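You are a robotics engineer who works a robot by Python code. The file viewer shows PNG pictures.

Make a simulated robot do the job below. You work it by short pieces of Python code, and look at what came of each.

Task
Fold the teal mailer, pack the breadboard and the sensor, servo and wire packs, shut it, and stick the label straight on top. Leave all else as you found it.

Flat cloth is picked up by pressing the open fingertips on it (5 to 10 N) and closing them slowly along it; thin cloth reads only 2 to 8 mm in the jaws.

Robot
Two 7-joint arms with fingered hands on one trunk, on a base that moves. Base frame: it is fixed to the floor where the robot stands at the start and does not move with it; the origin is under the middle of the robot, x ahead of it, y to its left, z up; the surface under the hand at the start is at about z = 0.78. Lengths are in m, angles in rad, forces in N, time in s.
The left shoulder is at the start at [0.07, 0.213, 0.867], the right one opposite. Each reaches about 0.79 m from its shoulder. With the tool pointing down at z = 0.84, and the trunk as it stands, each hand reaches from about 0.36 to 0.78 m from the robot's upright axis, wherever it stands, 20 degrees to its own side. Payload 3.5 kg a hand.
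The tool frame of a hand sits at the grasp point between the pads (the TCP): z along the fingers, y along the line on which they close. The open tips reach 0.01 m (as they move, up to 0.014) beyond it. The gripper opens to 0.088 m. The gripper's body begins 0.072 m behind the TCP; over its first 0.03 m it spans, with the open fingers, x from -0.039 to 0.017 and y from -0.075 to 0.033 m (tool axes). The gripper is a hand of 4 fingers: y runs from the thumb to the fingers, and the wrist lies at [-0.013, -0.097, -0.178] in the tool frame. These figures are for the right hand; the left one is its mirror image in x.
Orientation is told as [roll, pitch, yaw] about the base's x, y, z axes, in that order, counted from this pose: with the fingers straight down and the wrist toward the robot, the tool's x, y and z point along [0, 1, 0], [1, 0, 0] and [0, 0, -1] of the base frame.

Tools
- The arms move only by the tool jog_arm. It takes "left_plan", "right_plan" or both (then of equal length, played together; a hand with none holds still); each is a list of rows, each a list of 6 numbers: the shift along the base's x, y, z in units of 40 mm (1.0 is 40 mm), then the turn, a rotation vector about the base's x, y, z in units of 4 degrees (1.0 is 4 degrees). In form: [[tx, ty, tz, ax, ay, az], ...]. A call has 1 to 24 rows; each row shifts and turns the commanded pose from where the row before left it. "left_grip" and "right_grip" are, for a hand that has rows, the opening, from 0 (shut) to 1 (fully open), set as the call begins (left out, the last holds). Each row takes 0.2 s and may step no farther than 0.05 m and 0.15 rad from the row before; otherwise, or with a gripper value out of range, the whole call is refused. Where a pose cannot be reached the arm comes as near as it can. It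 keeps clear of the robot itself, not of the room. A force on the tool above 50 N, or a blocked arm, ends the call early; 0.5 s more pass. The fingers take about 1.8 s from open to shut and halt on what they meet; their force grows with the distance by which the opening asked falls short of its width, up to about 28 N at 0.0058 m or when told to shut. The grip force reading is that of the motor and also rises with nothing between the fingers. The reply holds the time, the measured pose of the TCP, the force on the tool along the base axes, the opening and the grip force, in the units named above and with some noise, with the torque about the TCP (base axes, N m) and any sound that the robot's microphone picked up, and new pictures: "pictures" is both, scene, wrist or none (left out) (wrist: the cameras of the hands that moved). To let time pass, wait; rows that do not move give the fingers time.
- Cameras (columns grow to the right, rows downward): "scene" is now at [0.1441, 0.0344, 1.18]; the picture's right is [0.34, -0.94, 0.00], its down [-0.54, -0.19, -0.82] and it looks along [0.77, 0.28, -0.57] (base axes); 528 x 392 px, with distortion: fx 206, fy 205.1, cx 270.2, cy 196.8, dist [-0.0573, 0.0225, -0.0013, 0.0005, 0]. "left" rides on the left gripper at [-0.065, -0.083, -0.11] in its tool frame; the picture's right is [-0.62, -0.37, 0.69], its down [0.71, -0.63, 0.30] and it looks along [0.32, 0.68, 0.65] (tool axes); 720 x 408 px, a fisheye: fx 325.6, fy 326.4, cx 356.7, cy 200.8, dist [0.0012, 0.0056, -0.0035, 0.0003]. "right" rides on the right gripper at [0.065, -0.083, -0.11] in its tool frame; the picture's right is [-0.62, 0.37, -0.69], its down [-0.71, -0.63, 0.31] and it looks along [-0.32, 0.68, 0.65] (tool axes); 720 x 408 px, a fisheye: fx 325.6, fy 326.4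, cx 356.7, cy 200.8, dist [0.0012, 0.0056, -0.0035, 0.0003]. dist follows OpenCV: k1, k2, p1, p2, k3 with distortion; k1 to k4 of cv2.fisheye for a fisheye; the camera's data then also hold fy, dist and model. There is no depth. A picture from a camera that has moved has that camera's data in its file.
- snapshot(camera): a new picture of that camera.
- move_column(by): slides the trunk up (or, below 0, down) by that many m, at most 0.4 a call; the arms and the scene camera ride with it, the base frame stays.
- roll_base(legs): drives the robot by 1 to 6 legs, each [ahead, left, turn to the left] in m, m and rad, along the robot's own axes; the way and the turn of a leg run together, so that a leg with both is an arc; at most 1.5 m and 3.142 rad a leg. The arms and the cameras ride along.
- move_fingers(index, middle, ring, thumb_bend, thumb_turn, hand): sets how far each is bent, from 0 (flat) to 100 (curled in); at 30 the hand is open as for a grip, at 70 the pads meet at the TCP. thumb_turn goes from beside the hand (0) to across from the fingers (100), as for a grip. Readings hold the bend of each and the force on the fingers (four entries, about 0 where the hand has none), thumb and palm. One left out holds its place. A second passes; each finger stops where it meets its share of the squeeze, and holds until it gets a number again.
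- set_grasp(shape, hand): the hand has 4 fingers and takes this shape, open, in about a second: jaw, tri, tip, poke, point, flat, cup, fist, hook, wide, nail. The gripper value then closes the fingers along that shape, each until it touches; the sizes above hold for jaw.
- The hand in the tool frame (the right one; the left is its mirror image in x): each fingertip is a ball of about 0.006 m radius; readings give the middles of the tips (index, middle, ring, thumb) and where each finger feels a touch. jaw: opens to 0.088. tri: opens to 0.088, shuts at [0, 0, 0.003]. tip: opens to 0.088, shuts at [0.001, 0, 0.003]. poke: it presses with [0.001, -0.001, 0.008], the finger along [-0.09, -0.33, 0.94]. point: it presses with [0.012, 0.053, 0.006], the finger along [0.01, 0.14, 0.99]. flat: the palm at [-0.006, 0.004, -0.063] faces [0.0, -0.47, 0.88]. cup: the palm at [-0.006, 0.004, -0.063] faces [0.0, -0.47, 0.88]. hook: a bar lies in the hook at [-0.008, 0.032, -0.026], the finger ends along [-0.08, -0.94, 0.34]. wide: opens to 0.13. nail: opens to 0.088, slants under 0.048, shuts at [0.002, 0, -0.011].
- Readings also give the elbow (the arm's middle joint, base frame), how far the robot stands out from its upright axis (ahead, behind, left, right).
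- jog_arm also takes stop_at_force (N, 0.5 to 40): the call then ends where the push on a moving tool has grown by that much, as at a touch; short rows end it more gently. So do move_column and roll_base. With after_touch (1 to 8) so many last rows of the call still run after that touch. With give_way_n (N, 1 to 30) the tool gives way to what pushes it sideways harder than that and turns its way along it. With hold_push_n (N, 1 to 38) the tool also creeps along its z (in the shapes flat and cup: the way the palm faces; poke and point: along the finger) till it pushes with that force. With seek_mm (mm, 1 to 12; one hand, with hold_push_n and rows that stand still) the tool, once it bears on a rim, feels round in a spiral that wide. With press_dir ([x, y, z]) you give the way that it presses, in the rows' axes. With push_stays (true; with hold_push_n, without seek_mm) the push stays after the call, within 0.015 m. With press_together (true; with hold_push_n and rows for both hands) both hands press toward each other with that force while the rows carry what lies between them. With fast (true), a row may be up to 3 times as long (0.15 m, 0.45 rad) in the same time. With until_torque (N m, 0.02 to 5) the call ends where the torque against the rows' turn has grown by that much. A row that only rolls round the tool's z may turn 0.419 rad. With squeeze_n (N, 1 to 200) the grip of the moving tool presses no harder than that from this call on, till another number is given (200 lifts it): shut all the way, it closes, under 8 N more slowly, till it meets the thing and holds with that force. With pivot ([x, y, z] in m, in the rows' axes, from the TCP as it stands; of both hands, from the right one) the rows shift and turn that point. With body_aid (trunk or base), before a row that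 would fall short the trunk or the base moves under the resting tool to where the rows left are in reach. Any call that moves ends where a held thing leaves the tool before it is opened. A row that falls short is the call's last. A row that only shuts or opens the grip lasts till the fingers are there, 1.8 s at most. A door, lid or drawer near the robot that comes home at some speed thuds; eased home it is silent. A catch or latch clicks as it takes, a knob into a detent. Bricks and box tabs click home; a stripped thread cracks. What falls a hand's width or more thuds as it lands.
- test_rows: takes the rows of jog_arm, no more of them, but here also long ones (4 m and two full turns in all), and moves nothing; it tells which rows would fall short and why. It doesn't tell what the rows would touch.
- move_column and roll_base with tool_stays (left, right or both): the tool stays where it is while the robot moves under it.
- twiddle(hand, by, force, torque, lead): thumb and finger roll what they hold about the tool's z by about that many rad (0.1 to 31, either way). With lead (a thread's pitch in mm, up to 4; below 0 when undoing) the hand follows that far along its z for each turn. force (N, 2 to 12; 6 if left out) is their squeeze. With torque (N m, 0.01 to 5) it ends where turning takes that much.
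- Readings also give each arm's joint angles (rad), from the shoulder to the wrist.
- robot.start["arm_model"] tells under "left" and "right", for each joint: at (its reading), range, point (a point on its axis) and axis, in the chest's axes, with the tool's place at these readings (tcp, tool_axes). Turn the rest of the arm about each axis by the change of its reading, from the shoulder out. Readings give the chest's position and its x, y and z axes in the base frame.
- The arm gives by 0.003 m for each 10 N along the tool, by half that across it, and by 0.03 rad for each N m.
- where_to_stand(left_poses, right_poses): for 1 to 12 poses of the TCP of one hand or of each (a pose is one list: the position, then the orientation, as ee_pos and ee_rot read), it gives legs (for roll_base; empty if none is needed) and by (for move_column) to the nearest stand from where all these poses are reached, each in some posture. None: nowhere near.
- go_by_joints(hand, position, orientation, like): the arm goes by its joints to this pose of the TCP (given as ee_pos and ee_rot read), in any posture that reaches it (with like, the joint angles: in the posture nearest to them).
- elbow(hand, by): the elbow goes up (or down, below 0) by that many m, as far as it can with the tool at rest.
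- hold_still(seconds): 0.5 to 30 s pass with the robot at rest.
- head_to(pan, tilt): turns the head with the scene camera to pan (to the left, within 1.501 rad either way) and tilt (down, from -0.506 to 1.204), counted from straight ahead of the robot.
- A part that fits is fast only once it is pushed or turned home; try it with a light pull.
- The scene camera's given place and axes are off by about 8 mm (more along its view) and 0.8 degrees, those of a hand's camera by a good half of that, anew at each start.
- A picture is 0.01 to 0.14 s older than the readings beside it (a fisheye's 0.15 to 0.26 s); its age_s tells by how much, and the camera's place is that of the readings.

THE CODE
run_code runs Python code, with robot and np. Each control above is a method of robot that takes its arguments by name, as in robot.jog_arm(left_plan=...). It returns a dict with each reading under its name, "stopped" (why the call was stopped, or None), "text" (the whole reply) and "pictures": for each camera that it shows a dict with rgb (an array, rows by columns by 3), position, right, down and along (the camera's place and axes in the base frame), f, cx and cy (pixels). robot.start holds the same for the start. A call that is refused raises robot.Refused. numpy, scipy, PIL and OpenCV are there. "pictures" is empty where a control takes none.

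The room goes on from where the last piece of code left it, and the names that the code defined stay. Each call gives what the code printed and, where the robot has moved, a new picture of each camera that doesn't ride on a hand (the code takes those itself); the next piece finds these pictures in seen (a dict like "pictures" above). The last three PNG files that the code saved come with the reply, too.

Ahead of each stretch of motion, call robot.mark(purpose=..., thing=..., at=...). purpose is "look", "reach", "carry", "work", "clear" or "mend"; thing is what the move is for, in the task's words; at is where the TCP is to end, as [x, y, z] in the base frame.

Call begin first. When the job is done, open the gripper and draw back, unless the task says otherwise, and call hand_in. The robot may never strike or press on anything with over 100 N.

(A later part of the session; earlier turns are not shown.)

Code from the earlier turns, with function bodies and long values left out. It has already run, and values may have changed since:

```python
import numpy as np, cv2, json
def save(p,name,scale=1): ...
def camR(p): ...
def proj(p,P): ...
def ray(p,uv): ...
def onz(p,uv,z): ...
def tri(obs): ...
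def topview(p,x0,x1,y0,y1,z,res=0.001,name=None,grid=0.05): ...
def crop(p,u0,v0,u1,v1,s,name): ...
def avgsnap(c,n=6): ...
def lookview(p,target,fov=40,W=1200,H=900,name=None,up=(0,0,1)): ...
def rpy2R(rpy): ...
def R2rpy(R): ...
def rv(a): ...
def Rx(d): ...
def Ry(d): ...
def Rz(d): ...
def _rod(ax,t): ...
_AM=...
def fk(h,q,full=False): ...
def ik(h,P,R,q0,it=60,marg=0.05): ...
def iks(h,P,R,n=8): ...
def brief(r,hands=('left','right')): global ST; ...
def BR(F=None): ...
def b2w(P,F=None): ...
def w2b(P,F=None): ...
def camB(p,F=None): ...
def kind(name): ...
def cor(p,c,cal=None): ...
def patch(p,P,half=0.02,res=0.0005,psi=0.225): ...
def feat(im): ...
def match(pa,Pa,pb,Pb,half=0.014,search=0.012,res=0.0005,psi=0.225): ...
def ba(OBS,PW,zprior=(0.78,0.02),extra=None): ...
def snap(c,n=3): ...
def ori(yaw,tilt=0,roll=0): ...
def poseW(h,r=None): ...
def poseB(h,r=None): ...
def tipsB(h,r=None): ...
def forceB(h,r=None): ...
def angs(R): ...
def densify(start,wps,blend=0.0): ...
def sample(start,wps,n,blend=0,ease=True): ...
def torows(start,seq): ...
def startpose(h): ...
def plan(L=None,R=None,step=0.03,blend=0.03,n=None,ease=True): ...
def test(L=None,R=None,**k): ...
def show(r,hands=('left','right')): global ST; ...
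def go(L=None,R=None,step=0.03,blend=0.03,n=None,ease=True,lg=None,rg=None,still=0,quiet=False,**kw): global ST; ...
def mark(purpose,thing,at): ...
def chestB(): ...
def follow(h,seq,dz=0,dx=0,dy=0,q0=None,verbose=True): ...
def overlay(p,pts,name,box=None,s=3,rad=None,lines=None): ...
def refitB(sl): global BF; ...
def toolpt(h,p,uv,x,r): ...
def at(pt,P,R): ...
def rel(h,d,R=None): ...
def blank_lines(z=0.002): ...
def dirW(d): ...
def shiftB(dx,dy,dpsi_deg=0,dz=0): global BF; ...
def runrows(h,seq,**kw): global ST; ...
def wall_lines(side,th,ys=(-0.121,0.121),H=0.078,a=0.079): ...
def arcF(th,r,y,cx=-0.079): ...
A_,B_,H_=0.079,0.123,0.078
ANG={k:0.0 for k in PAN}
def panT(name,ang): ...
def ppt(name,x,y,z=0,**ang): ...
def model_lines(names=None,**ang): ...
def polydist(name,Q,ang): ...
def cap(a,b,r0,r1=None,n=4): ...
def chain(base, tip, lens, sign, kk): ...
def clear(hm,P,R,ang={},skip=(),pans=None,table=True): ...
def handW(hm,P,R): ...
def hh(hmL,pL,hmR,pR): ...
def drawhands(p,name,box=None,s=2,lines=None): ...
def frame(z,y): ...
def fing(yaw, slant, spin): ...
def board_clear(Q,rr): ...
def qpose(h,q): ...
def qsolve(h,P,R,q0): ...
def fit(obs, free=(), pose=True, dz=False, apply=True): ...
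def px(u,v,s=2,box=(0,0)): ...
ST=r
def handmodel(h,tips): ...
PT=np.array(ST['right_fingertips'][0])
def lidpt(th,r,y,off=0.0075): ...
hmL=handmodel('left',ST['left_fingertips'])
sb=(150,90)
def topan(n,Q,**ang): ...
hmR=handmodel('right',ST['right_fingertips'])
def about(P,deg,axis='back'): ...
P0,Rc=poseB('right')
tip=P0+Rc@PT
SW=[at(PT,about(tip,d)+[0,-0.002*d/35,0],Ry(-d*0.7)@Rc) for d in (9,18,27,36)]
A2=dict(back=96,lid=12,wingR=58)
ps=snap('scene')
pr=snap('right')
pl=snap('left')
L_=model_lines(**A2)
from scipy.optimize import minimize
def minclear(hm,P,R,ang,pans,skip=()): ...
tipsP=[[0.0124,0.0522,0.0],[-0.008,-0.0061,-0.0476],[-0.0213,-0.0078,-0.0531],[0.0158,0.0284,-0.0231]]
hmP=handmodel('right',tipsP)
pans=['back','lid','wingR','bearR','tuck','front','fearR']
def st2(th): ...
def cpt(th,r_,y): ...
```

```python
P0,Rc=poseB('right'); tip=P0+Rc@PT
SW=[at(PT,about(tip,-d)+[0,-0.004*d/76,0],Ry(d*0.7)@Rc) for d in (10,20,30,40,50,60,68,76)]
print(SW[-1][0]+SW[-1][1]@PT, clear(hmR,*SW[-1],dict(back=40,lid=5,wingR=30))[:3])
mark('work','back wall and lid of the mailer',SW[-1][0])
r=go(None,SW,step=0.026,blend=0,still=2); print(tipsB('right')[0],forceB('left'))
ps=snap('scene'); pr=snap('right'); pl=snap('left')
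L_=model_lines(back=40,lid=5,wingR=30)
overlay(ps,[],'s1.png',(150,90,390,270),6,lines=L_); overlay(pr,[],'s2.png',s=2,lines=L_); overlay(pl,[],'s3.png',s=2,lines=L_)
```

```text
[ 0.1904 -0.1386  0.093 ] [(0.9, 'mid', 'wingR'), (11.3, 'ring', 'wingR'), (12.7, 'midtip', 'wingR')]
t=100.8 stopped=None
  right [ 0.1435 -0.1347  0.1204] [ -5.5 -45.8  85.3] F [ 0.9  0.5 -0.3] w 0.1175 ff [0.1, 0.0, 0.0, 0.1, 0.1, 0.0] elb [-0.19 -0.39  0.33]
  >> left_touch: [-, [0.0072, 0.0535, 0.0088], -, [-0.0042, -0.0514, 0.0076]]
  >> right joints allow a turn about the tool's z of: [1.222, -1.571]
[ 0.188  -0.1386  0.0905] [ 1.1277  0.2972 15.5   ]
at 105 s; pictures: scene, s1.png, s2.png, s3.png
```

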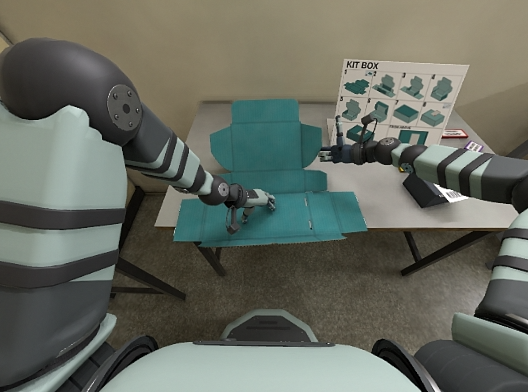

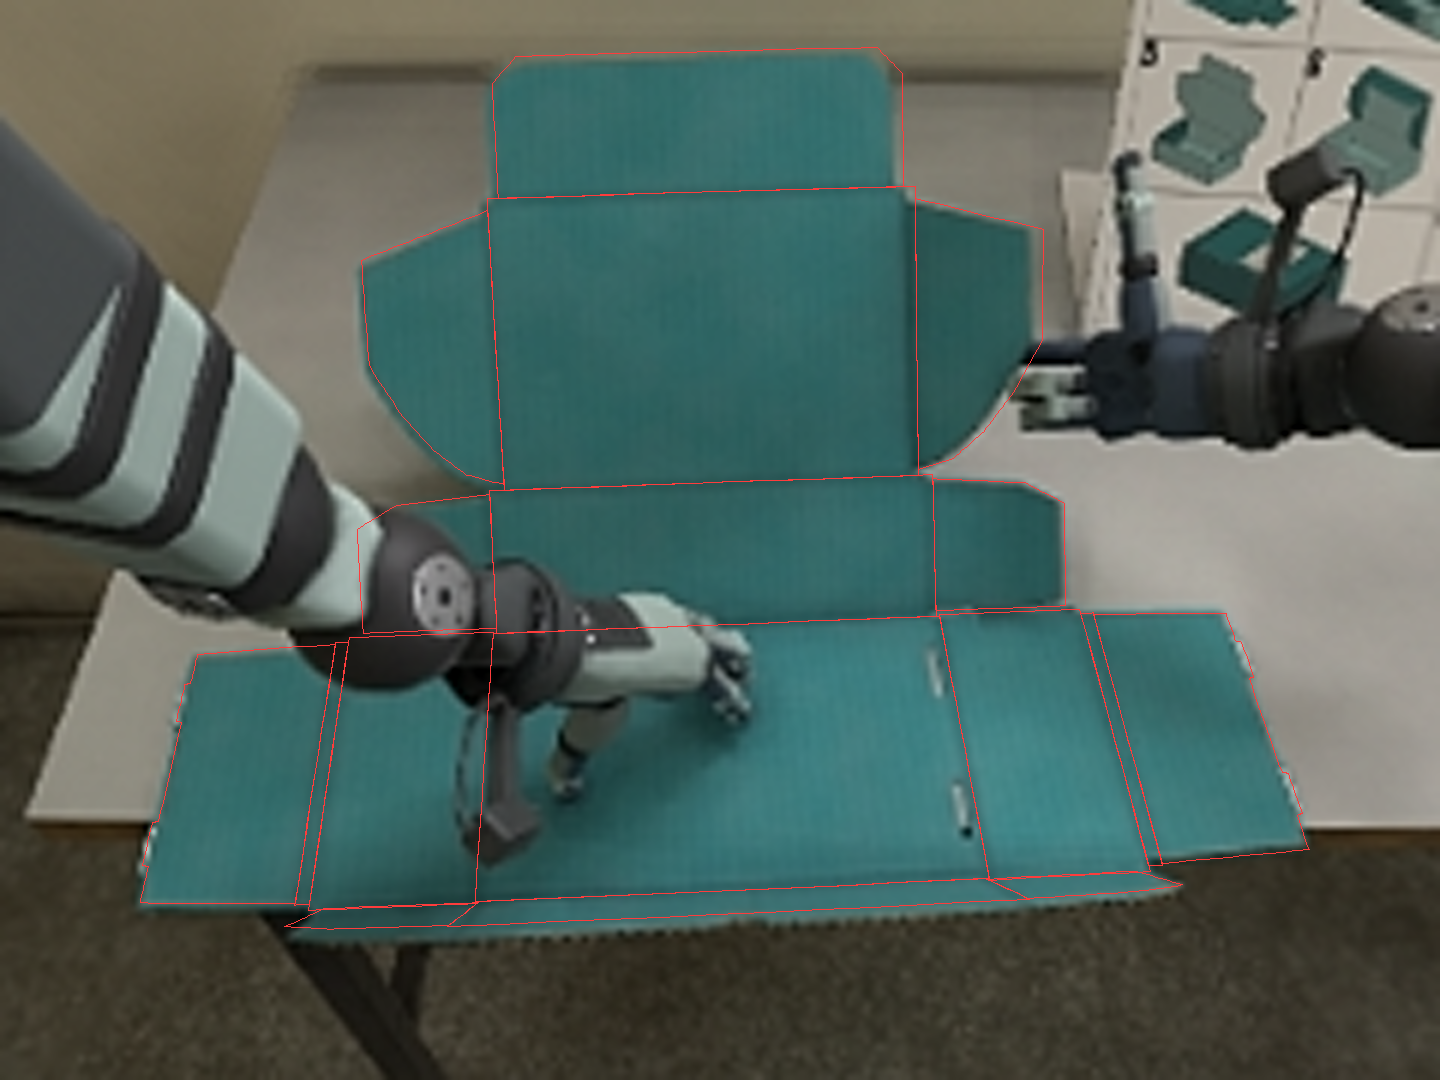

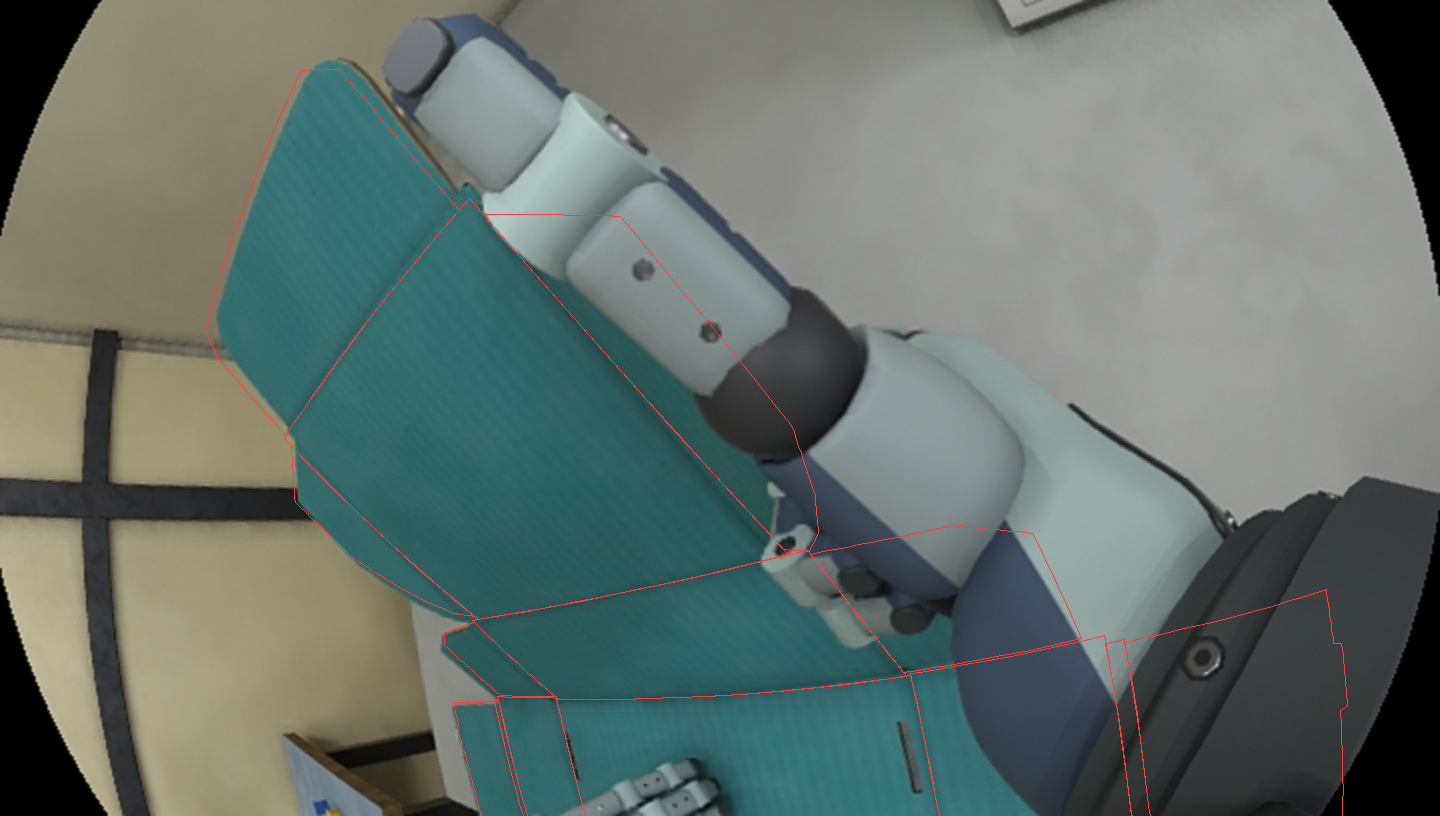

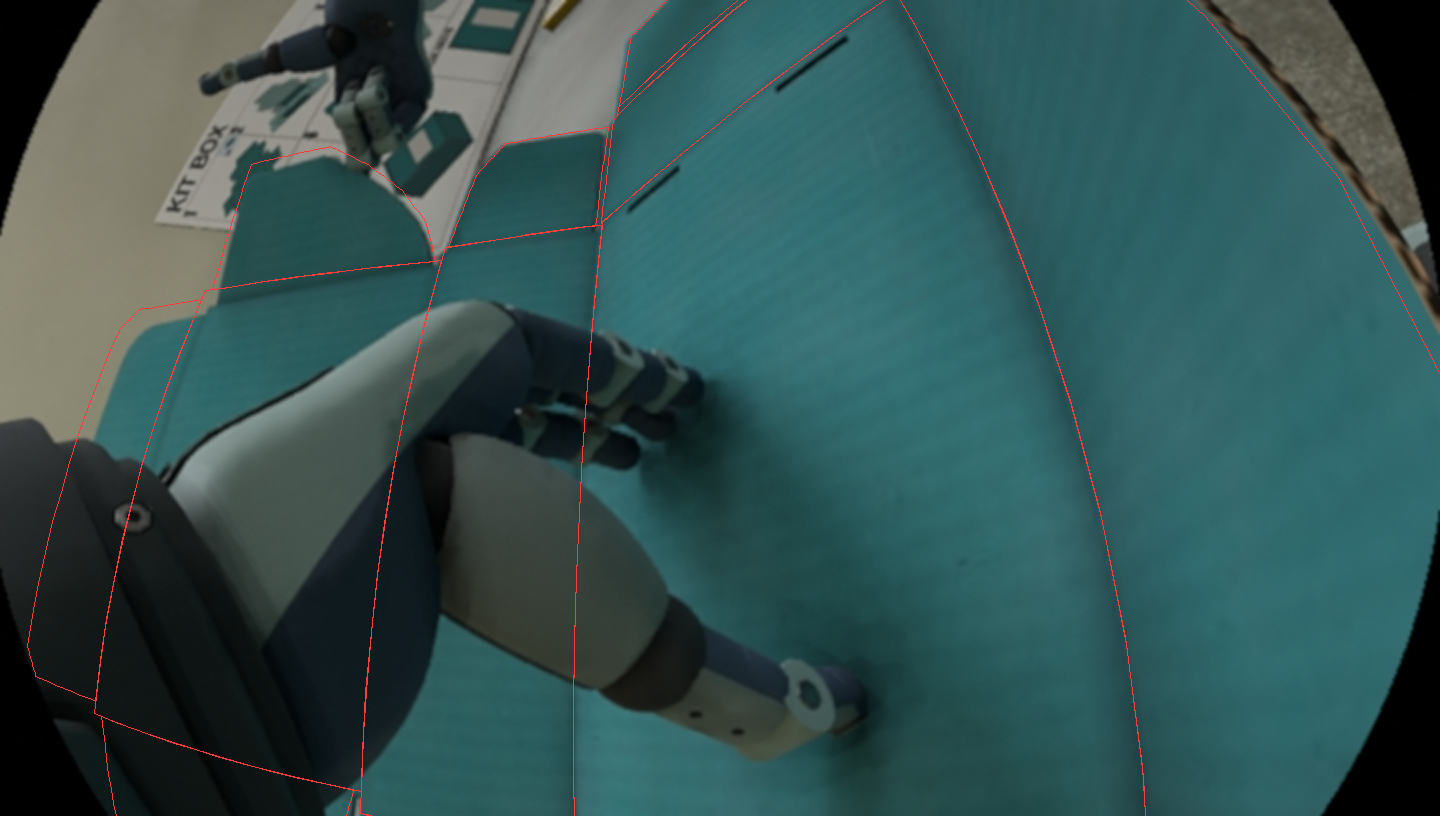

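```python
ANG.update(back=40,lid=3,wingR=28,front=56)
def st2(th):
    lid=3 if th<45 else (min(10,3+(th-45)*0.15) if th<140 else 10-(th-140)*1.15)
    return dict(back=th,lid=lid,wingR=27,front=56 if th<160 else 56-(th-160))
def cpt(th,r_,y):
    return ppt('lid' if r_>0.078 else 'back',A_+r_,y,-0.0078,**st2(th))
KK=[(40,.262),(56,.262),(75,.26),(93,.255),(107,.235),(120,.195),(133,.15),(147,.11),(161,.08),(174,.068)]
prev=np.array([72,5,45.]); q=np.array(ST['right_joint angles']); SW=[]; rg=_AM['right']['rng']
for th,r_ in KK:
    c_=cpt(th,r_,-0.086)
    def cost(x):
        P,R=at(PT,c_,fing(*x)); qq,e=qsolve('right',P,R,q); mg=np.minimum(qq-rg[:,0],rg[:,1]-qq)
        return -min(minclear(hmR,P,R,st2(th),pans,('idxtip','idx')),0.012)*1000-min(minclear({'i':hmR['idx']},P,R,st2(th),pans),0.002)*1000+0.003*np.sum((x-prev-[0,3,12])**2)+0.003*(x[0]-78)**2+e*3000+40*np.sum(np.maximum(0.35-mg,0)**2)
    s=minimize(cost,prev+[0,3,8],method='Nelder-Mead',options=dict(maxfev=70,initial_simplex=prev+[0,3,10]+np.r_[[[0,0,0]],np.eye(3)*10])); prev=s.x
    P,R=at(PT,c_,fing(*s.x)); q,e=qsolve('right',P,R,q); SW.append((P,R)); print(th,c_,s.x.round(0),clear(hmR,P,R,st2(th),('idxtip',),pans)[:2],q.round(2),round(e,4),board_clear(*handW(hmR,P,R)))
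Lh=([0.017,0.249,0.009],ori(-30,3))
print([clear(hmL,*Lh,st2(t),pans=['bearL','wingL','lid','fearL'],table=False)[0] for t in (40,80,110,130,150,170)])
```

```text
40 [ 0.2786 -0.086   0.1699] [84. 20. 46.] [(2.6, 'idx', 'tuck'), (12.6, 'ring', 'wingR')] [ 1.93  0.35  0.77  0.88  0.01 -0.8   0.89] 0.0 171
56 [ 0.2196 -0.086   0.2212] [84. 23. 56.] [(3.1, 'idx', 'tuck'), (23.9, 'ring', 'wingR')] [ 2.23  0.52  0.68  1.37  0.02 -0.57  0.77] 0.0001 229
75 [ 0.1307 -0.086   0.2548] [82. 27. 67.] [(4.6, 'idx', 'tuck'), (24.6, 'mid', 'tuck')] [ 2.56  0.69  0.57  1.86  0.08 -0.32  0.62] 0.0 310
93 [ 0.0427 -0.086   0.2521] [87. 22. 83.] [(9.5, 'idx', 'tuck'), (21.6, 'mid', 'tuck')] [ 2.68  1.01  0.41  2.19 -0.04 -0.22  0.19] 0.0 369
107 [-0.0081 -0.086   0.218 ] [93. 28. 91.] [(12.0, 'ring', 'wingR'), (12.4, 'idx', 'tuck')] [ 2.76  1.12  0.27  2.3  -0.   -0.27 -0.14] 0.0 385
120 [-0.0292 -0.086   0.1622] [ 89.  21. 114.] [(-3.5, 'ring', 'wingR'), (-3.5, 'mid', 'wingR')] [ 2.23  1.22  0.27  2.26 -0.45 -0.29 -0.81] 0.0 364
133 [-0.027  -0.086   0.1066] [ 84.  17. 134.] [(-3.2, 'ring', 'wingR'), (-3.2, 'mid', 'wingR')] [ 1.63  1.03  0.47  1.97 -0.95 -0.42 -1.12] 0.0 336
147 [-0.0098 -0.086   0.0657] [ 96.  46. 148.] [(12.0, 'thumbtip', 'wingR'), (12.4, 'mid', 'wingR')] [ 1.97  0.82  0.33  1.76 -0.61 -0.63 -1.29] 0.0001 302
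161 [ 0.0078 -0.086   0.033 ] [ 91.  63. 163.] [(12.1, 'thumbtip', 'wingR'), (15.3, 'mid', 'bearR')] [ 2.06  0.63  0.25  1.71 -0.49 -0.58 -1.46] 0.0 284
174 [ 0.0122 -0.086   0.0149] [ 85.  65. 175.] [(12.0, 'thumbtip', 'wingR'), (17.9, 'mid', 'bearR')] [ 2.02  0.59  0.25  1.65 -0.51 -0.57 -1.57] 0.0 273
[(30.3, 'idxtip', 'bearL'), (28.2, 'idx', 'bearL'), (18.7, 'idx', 'bearL'), (16.9, 'idx', 'bearL'), (18.4, 'idxtip', 'bearL'), (19.6, 'idxtip', 'bearL')]
at 105 s; pictures: none, as the robot has not moved
```

```python
OO=[(82,20,50),(82,24,62),(83,30,78),(86,36,96),(90,44,114),(92,50,130),(92,56,145),(90,60,157),(88,63,167),(85,65,175)]
SW=[at(PT,cpt(th,r_,-0.086),fing(*o)) for (th,r_),o in zip(KK,OO)]
for (th,r_),(P,R) in zip(KK,SW): print(th,clear(hmR,P,R,st2(th),('idxtip',),pans)[:2])
AP=[at(PT,[0.215,-0.158,0.095],fing(80,10,46)),at(PT,[0.285,-0.14,0.15],fing(80,16,48)),at(PT,[0.287,-0.088,0.16],fing(82,20,50))]
def chk(h,hm,W,ang={},n=14,skip=(),blend=0.03,pans=None):
    seq=sample(startpose(h),W,n,blend); cs=[clear(hm,P,R,ang,skip,pans)[0] for P,R in seq]; print(h,'min',min(cs),[c[0] for c in cs]); return seq
chk('right',hmR,AP)
P0,Rl=poseB('left')
LW=[(P0+[0,0.005,0.025],Rl),([0.012,0.20,0.036],ori(-38,3)),([0.017,0.249,0.028],ori(-30,3)),([0.017,0.249,0.012],ori(-30,3))]
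chk('left',hmL,LW,pans=['front','fearL','back','bearL','wingL'])
test(LW,AP); test(None,AP+SW,n=24,blend=0)
```

```text
40 [(2.2, 'idx', 'tuck'), (9.4, 'ring', 'wingR')]
56 [(2.5, 'idx', 'tuck'), (20.9, 'ring', 'wingR')]
75 [(5.4, 'idx', 'tuck'), (23.2, 'mid', 'tuck')]
93 [(10.9, 'idx', 'tuck'), (20.1, 'mid', 'tuck')]
107 [(13.9, 'ring', 'wingR'), (14.3, 'idx', 'tuck')]
120 [(3.0, 'mid', 'wingR'), (3.5, 'midtip', 'wingR')]
133 [(16.8, 'mid', 'wingR'), (17.3, 'midtip', 'wingR')]
147 [(12.7, 'thumbtip', 'wingR'), (17.5, 'idx', 'lid')]
161 [(10.6, 'thumbtip', 'wingR'), (16.2, 'mid', 'bearR')]
174 [(12.9, 'thumbtip', 'wingR'), (18.0, 'idx', 'back')]
right min (-6.3, 'mid', 'wingR') [2.6, 4.2, 4.0, 3.1, 0.4, -3.1, -6.3, -4.7, -0.8, 1.8, 0.1, -1.0, 1.8, 2.0]
left min (3.5, 'thumbtip', 'table') [11.3, 21.4, 26.2, 26.6, 26.8, 26.9, 27.1, 27.2, 27.3, 26.2, 23.5, 19.7, 12.3, 3.5]
9 rows: every row is in reach
left fingertips at the last pose, as now bent (base frame): [[0.45, 0.83, 0.787], [0.454, 0.843, 0.785], [0.458, 0.857, 0.788], [0.359, 0.857, 0.786]]
right fingertips at the last pose, as now bent (base frame): [[0.759, 0.597, 0.941], [0.714, 0.544, 0.977], [0.706, 0.534, 0.97], [0.762, 0.558, 1.067]]
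24 rows: every row is in reach
right fingertips at the last pose, as now bent (base frame): [[0.496, 0.523, 0.797], [0.524, 0.456, 0.825], [0.537, 0.454, 0.829], [0.429, 0.418, 0.843]]
at 108 s; pictures: scene
```

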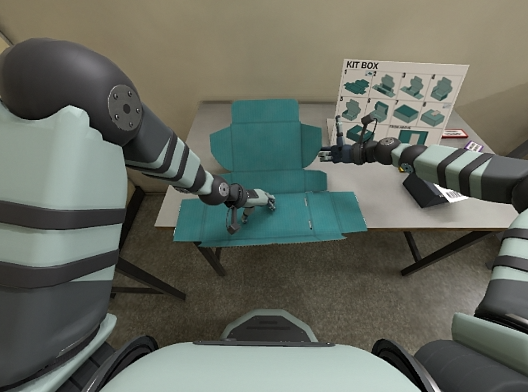

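```python
AP=[at(PT,[0.207,-0.175,0.086],fing(80,8,46)),at(PT,[0.30,-0.168,0.143],fing(80,14,48)),at(PT,[0.292,-0.088,0.157],fing(82,18,50))]
chk('right',hmR,AP)
OO[5]=(99,52,130); OO[4]=(93,45,114); OO[6]=(95,57,145)
SW=[at(PT,cpt(th,r_,-0.086),fing(*o)) for (th,r_),o in zip(KK,OO)]
mark('reach','lid of the mailer',AP[-1][0])
r=go(LW,AP,step=0.026,blend=0.02)
mark('work','left side flap of the mailer, held down',[0.017,0.249,0.008])
r=go([rel('left',[0,0,0])],None,n=1,still=4,hold_push_n=16,push_stays=True); print(tipsB('left'),tipsB('right')[0],r['right_finger forces'])
ps=snap('scene'); pr=snap('right'); pl=snap('left')
L_=model_lines()
overlay(ps,[],'s1.png',(150,90,390,270),6,lines=L_); overlay(pr,[],'s2.png',s=2,lines=L_); overlay(pl,[],'s3.png',s=2,lines=L_)
```

```text
right min (-1.3, 'ring', 'wingR') [7.7, 16.3, 23.1, 22.5, 21.5, 20.8, 20.7, 23.1, 21.3, 13.3, 7.3, 2.5, -1.3, -0.3]
t=110.7 stopped=None
  left [0.0137 0.2514 0.0076] [-30.    1.9  -0.3] F [-1.1  0.7  8.2] w 0.0875 ff [0.0, 5.8, 0.0, 0.0, 2.9, 0.1] elb [-0.15  0.32  0.46]
  right [ 0.245  -0.0809  0.1813] [-12.9 -40.5  73.2] F [ 0.1 -0.  -0.7] w 0.1175 ff [0.1, 0.1, 0.0, 0.1, 0.0, 0.1] elb [-0.13 -0.29  0.34]
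  >> left_touch: [-, [0.0086, 0.0525, 0.0104], -, [-0.0003, -0.0508, 0.0064]]
  >> left joints allow a turn about the tool's z of: [2.967, -1.222]
  >> right joints allow a turn about the tool's z of: [0.349, -1.222]
t=112.1 stopped=None
  left [0.0138 0.2512 0.0073] [-30.    2.3  -0.1] F [-3.1  2.  15.8] w 0.0869 ff [0.1, 10.1, 0.0, 0.0, 6.2, 0.1] elb [-0.15  0.31  0.46]
  >> left_touch: [-, [0.009, 0.0509, 0.01], -, [-0.0006, -0.0513, 0.0054]]
  >> left joints allow a turn about the tool's z of: [2.967, -1.396]
[[ 0.0533  0.2224  0.007 ]
 [ 0.0612  0.2343  0.0064]
 [ 0.0686  0.247   0.0097]
 [-0.0302  0.2764  0.0045]] [ 0.291  -0.0887  0.1557] [0.0, 0.1, 0.0, 0.0, 0.0, 0.0]
at 112 s; pictures: scene, s1.png, s2.png, s3.png
```

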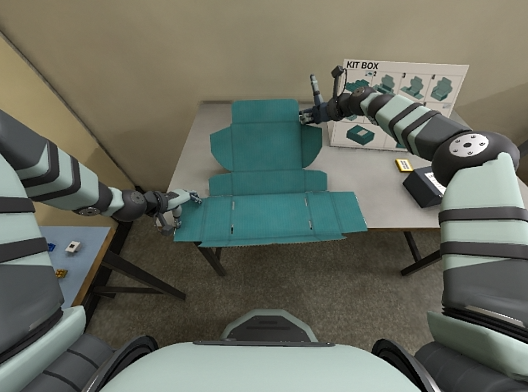

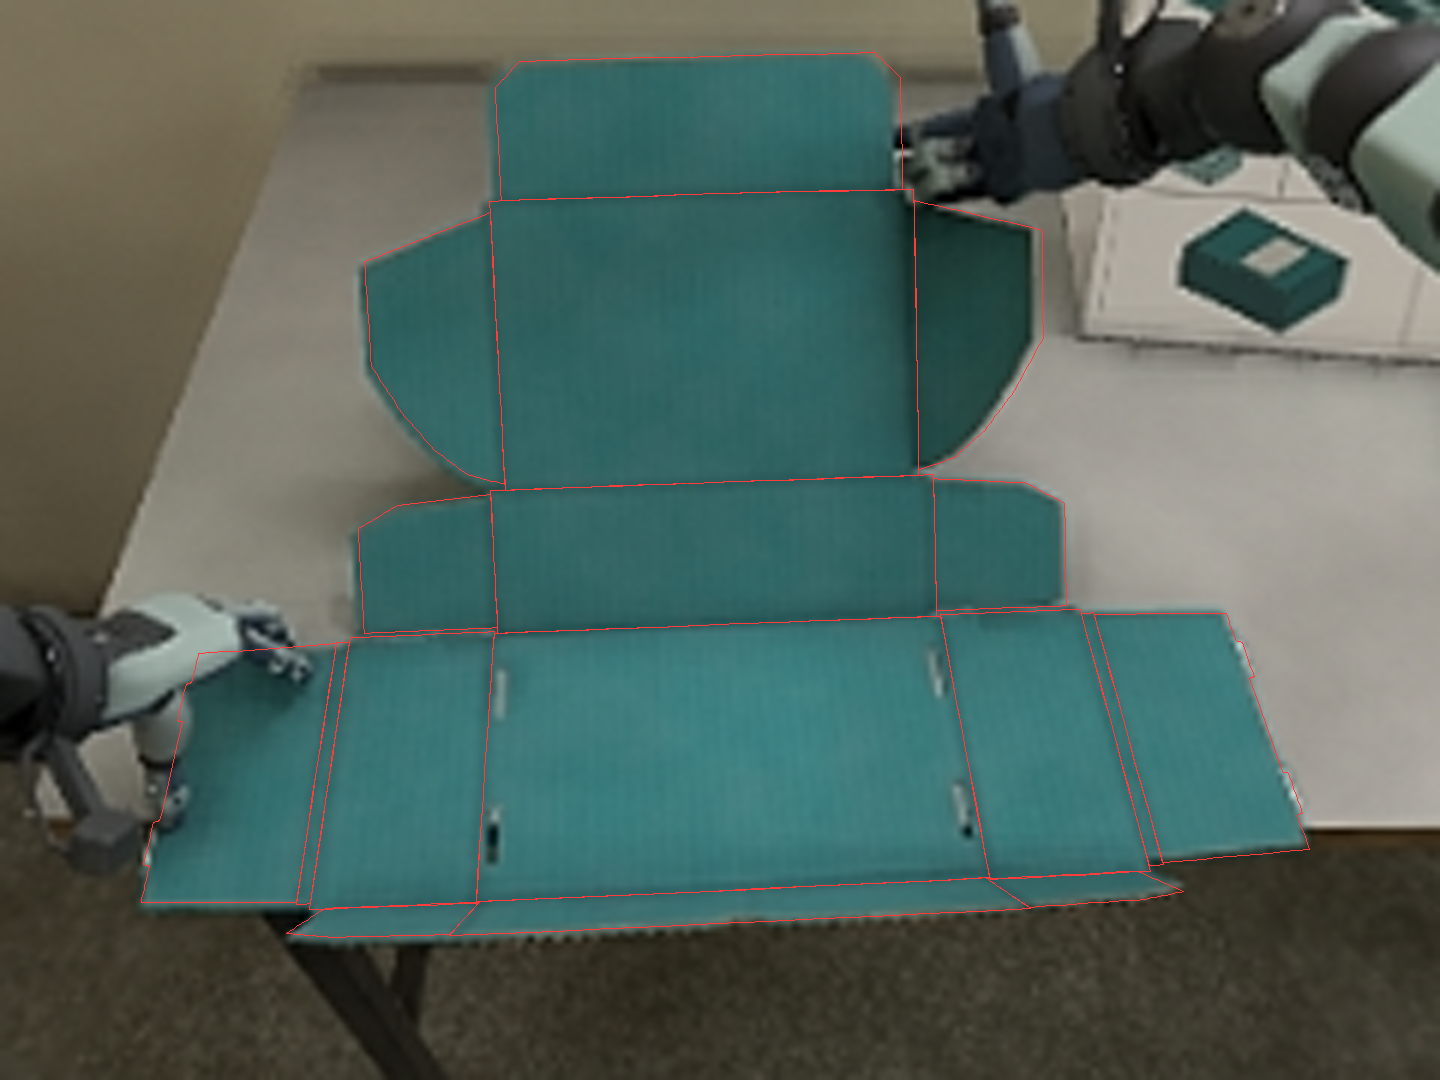

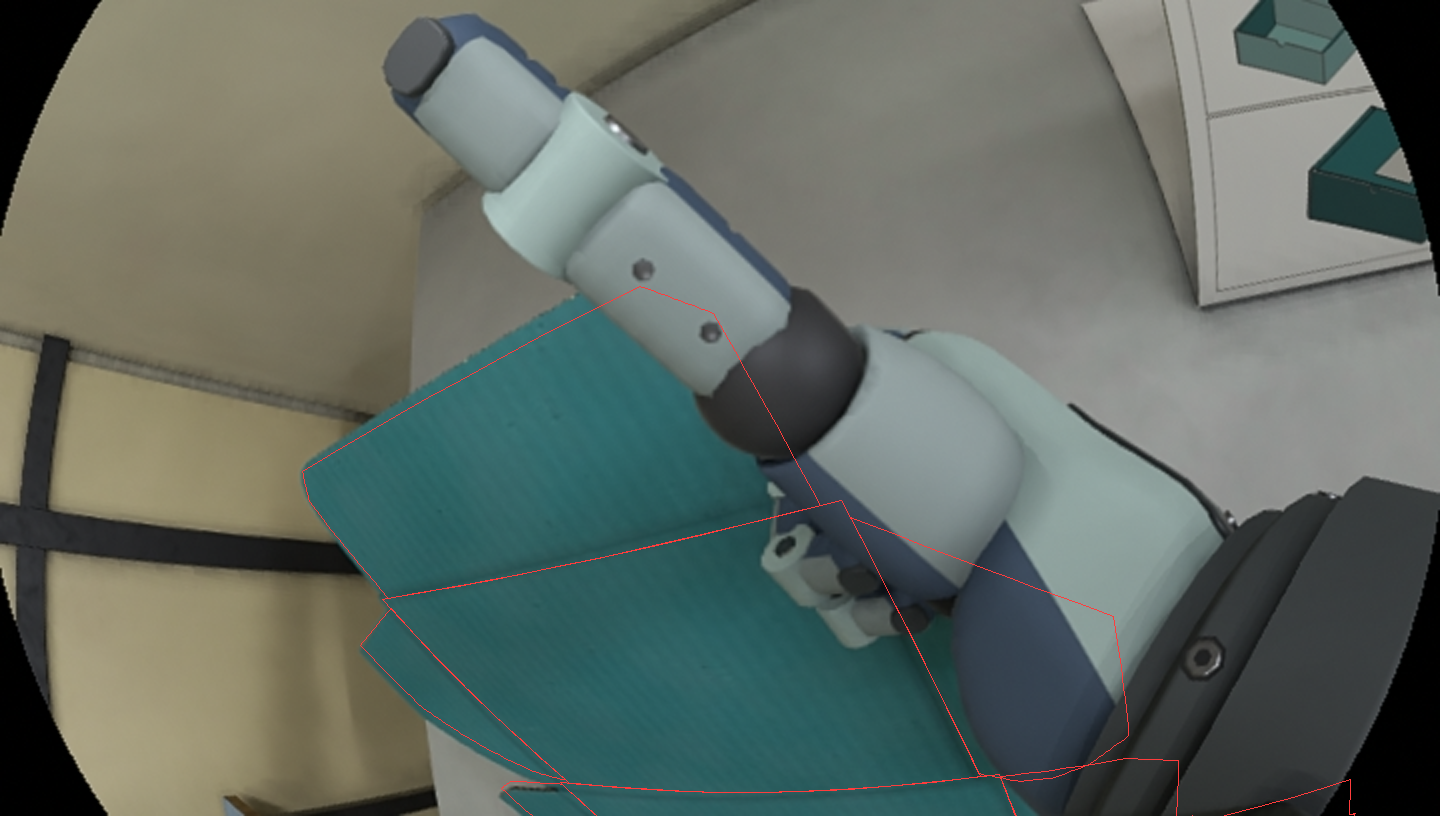

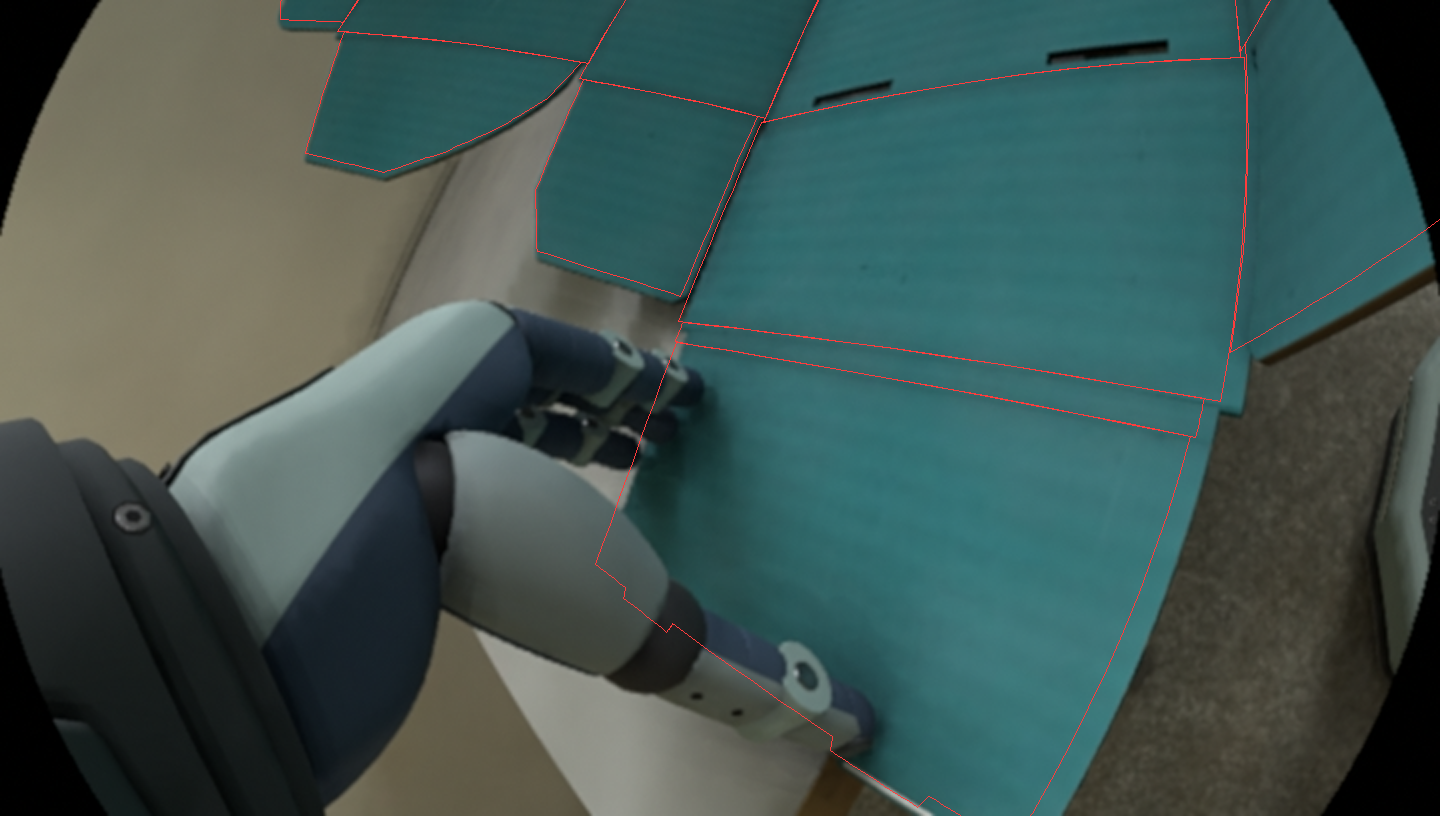

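```python
shiftB(-0.001,0.002,0.1)
SW=[at(PT,cpt(th,r_,-0.085),fing(*o)) for (th,r_),o in zip(KK,OO)]
mark('work','back wall and lid of the mailer',SW[-1][0])
r=go(None,SW[:7],step=0.028,blend=0.03,still=2); print(tipsB('right')[0],forceB('left'))
ps=snap('scene',2); pr=snap('right',2); pl=snap('left',2)
L_=model_lines(**st2(133))
overlay(ps,[],'s1.png',(150,130,390,310),6,lines=L_); overlay(pr,[],'s2.png',s=2,lines=L_); overlay(pl,[],'s3.png',s=2,lines=L_)
```

```text
t=117.7 stopped=None
  right [-0.0432 -0.1312  0.0862] [58.1 19.  19.4] F [-0.4  0.9  0.6] w 0.1179 ff [1.1, 0.0, 0.0, 0.0, 0.0, 0.0] elb [-0.25 -0.41  0.4 ]
  >> left_touch: [-, [0.0085, 0.053, 0.0085], -, [-0.002, -0.0567, 0.0055]]
  >> right_touch: [[0.013, 0.0512, 0.0031], -, -, -]
  >> right joints allow a turn about the tool's z of: [5.061, -2.618]
[-0.0264 -0.0831  0.1078] [-2.1587  1.8815 15.1   ]
at 121 s; pictures: scene, s1.png, s2.png, s3.png
```

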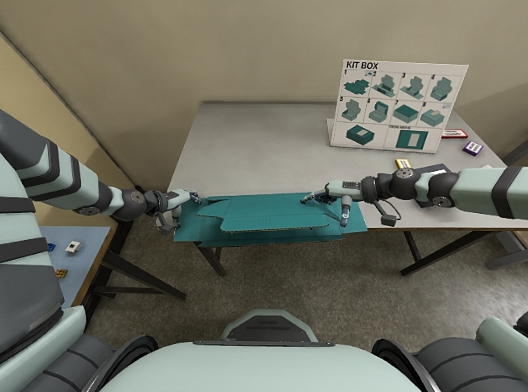

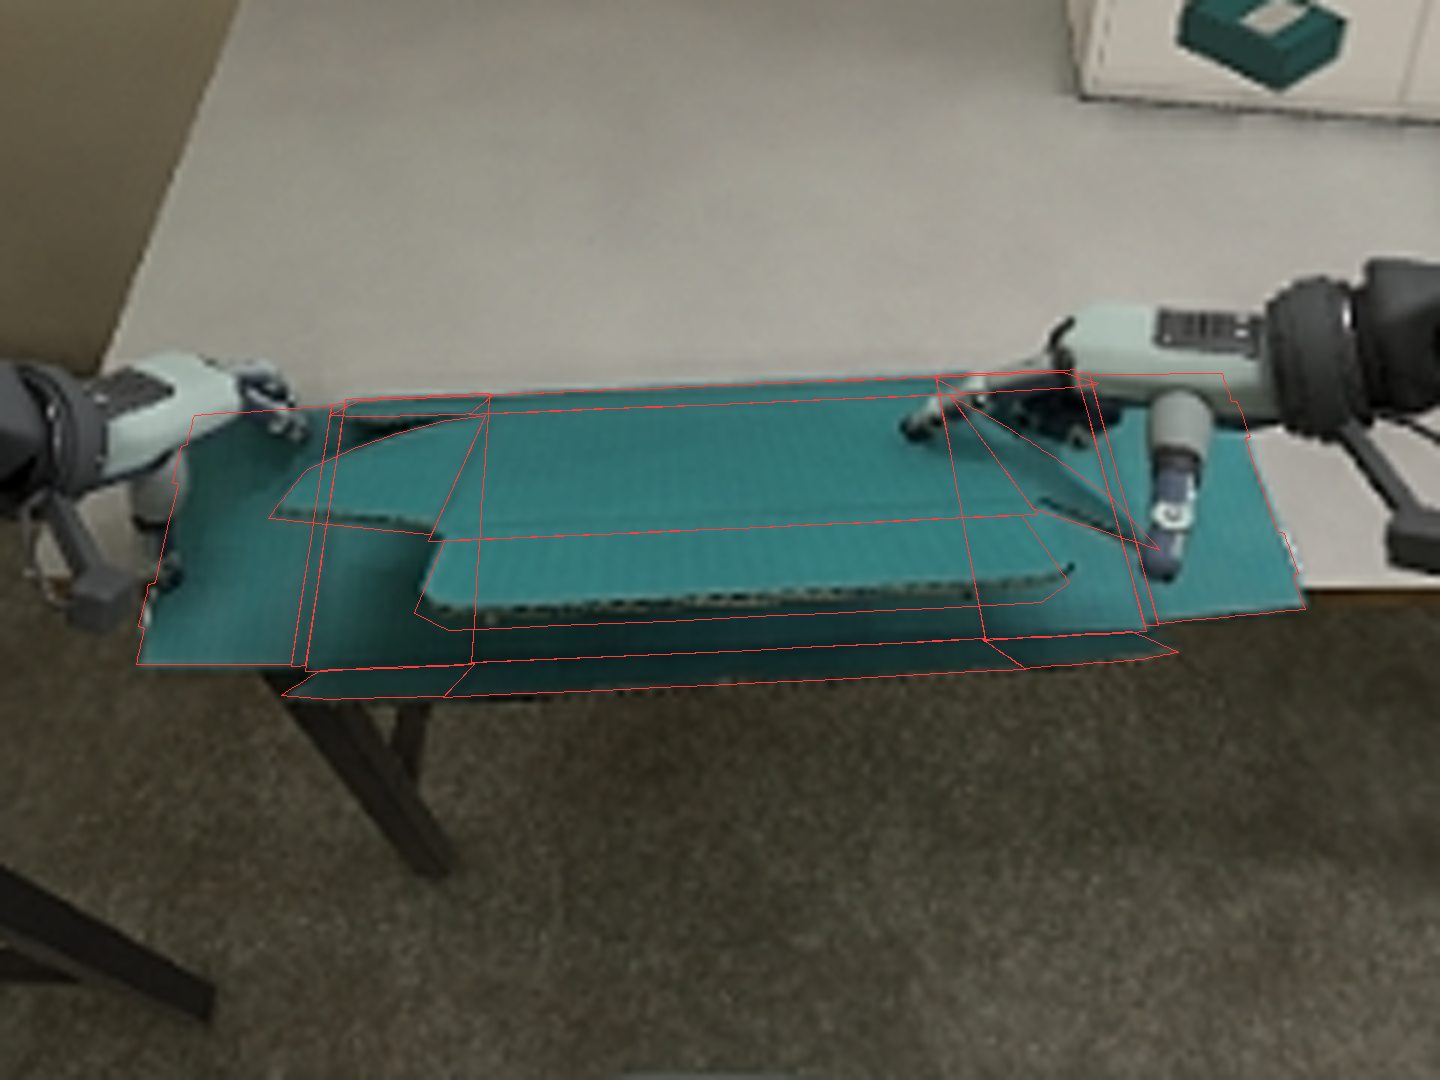

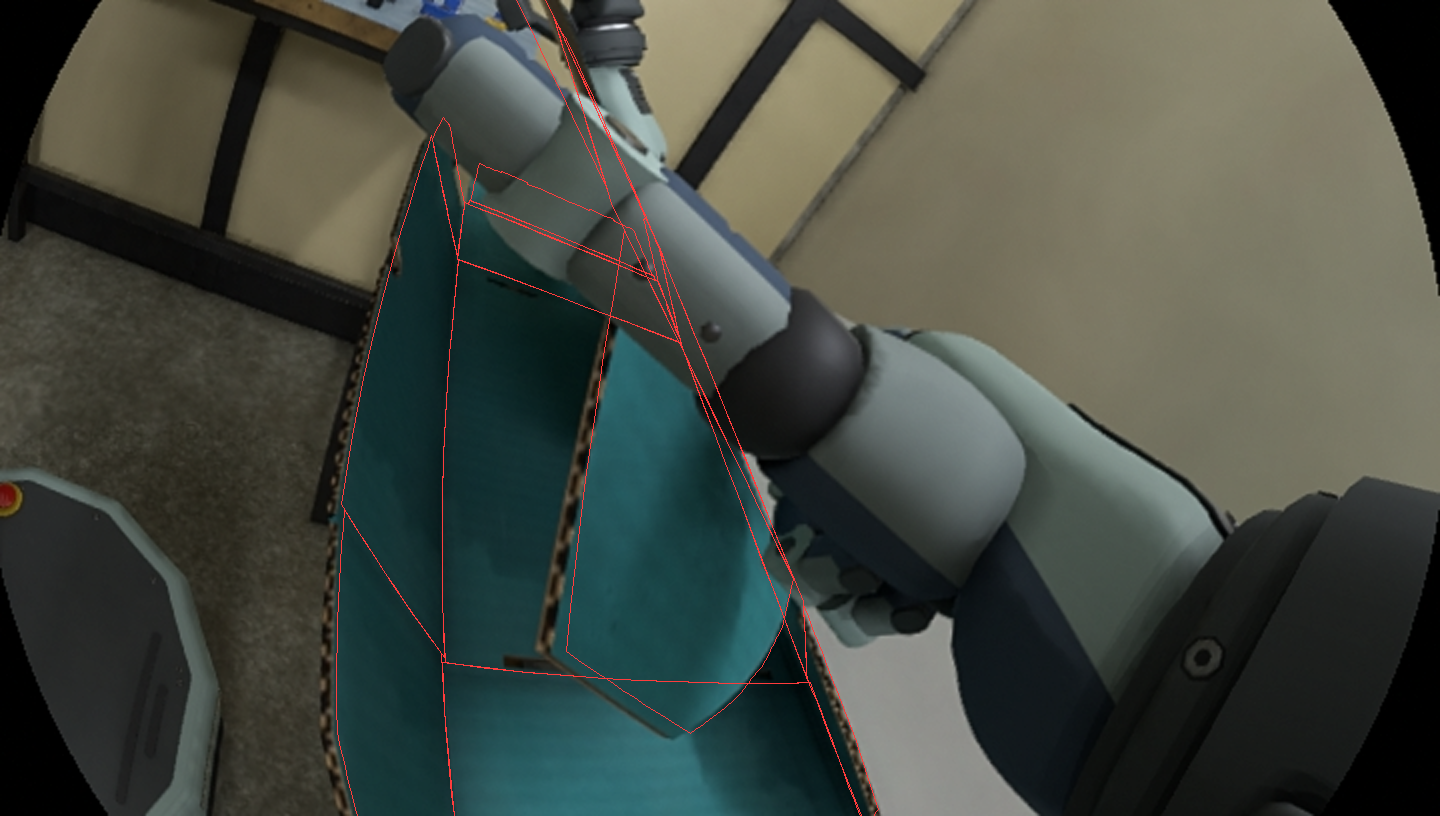

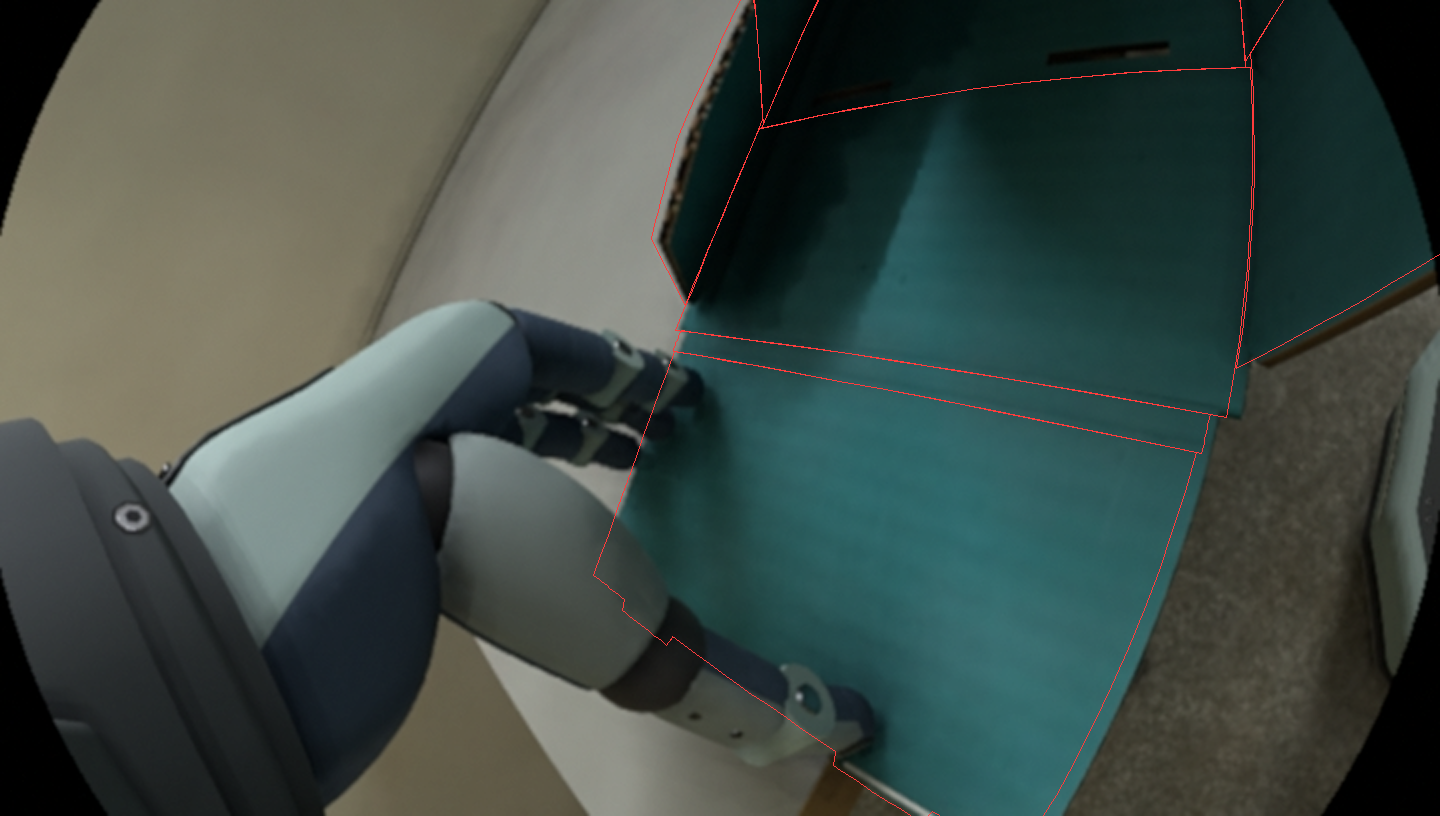

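```python
r=go(None,SW[7:9]+[at(PT,[0.011,-0.085,0.02],fing(86,64,172))],step=0.014,blend=0.02); print(tipsB('right')[0])
r=go(None,[rel('right',[0,0,-0.011])],n=3,ease=False,stop_at_force=7); print(tipsB('right')[0],forceB('left'))
ps=snap('scene',1); pr=snap('right',1); pl=snap('left',1)
L_=model_lines(**st2(174))
overlay(ps,[],'s1.png',(150,130,390,310),6,lines=L_); overlay(pr,[],'s2.png',s=2,lines=L_); overlay(pl,[],'s3.png',s=2,lines=L_)
```

```text
t=124.7 stopped=None
  right [ 0.0111 -0.1344  0.0247] [78.6 21.3  2. ] F [-8.3 -6.6 37.6] w 0.1245 ff [16.9, 13.1, 8.5, 0.1, 0.1, 0.1] elb [-0.18 -0.37  0.36]
  >> left_touch: [-, [0.0092, 0.049, 0.0099], -, [-0.0022, -0.0557, 0.0059]]
  >> right_touch: [[0.0127, 0.0688, -0.0082], [-0.0131, 0.0173, -0.0208], [-0.0212, -0.0059, -0.033], -]
  >> right joints allow a turn about the tool's z of: [5.585, -2.443]
[ 0.0132 -0.0724  0.0598]
t=126.2 stopped=stopped in row 3 (right hand): the force on the tool changed by as much as was asked; the commanded pose now lies on the row's line, as far along as the tool got
  right [ 0.0157 -0.1319  0.0261] [78.7 23.   1.8] F [ 2.  -0.8  9.5] w 0.1221 ff [9.2, 0.0, 0.1, 0.0, 0.5, 0.1] elb [-0.18 -0.38  0.35]
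  >> left_touch: [-, [0.0089, 0.0495, 0.0093], -, [-0.0017, -0.0551, 0.0067]]
  >> right_touch: [[0.0125, 0.0619, -0.0023], -, -, [0.094, -0.0257, -0.0638]]
  >> right joints allow a turn about the tool's z of: [5.585, -2.269]
  >> stopped in row 3 (right hand): the force on the tool changed by as much as was asked; the commanded pose now lies on the row's line, as far along as the tool got
[ 0.0158 -0.074   0.0555] [-3.9705  2.0988 18.9   ]
at 128 s; pictures: scene, s1.png, s2.png, s3.png
```

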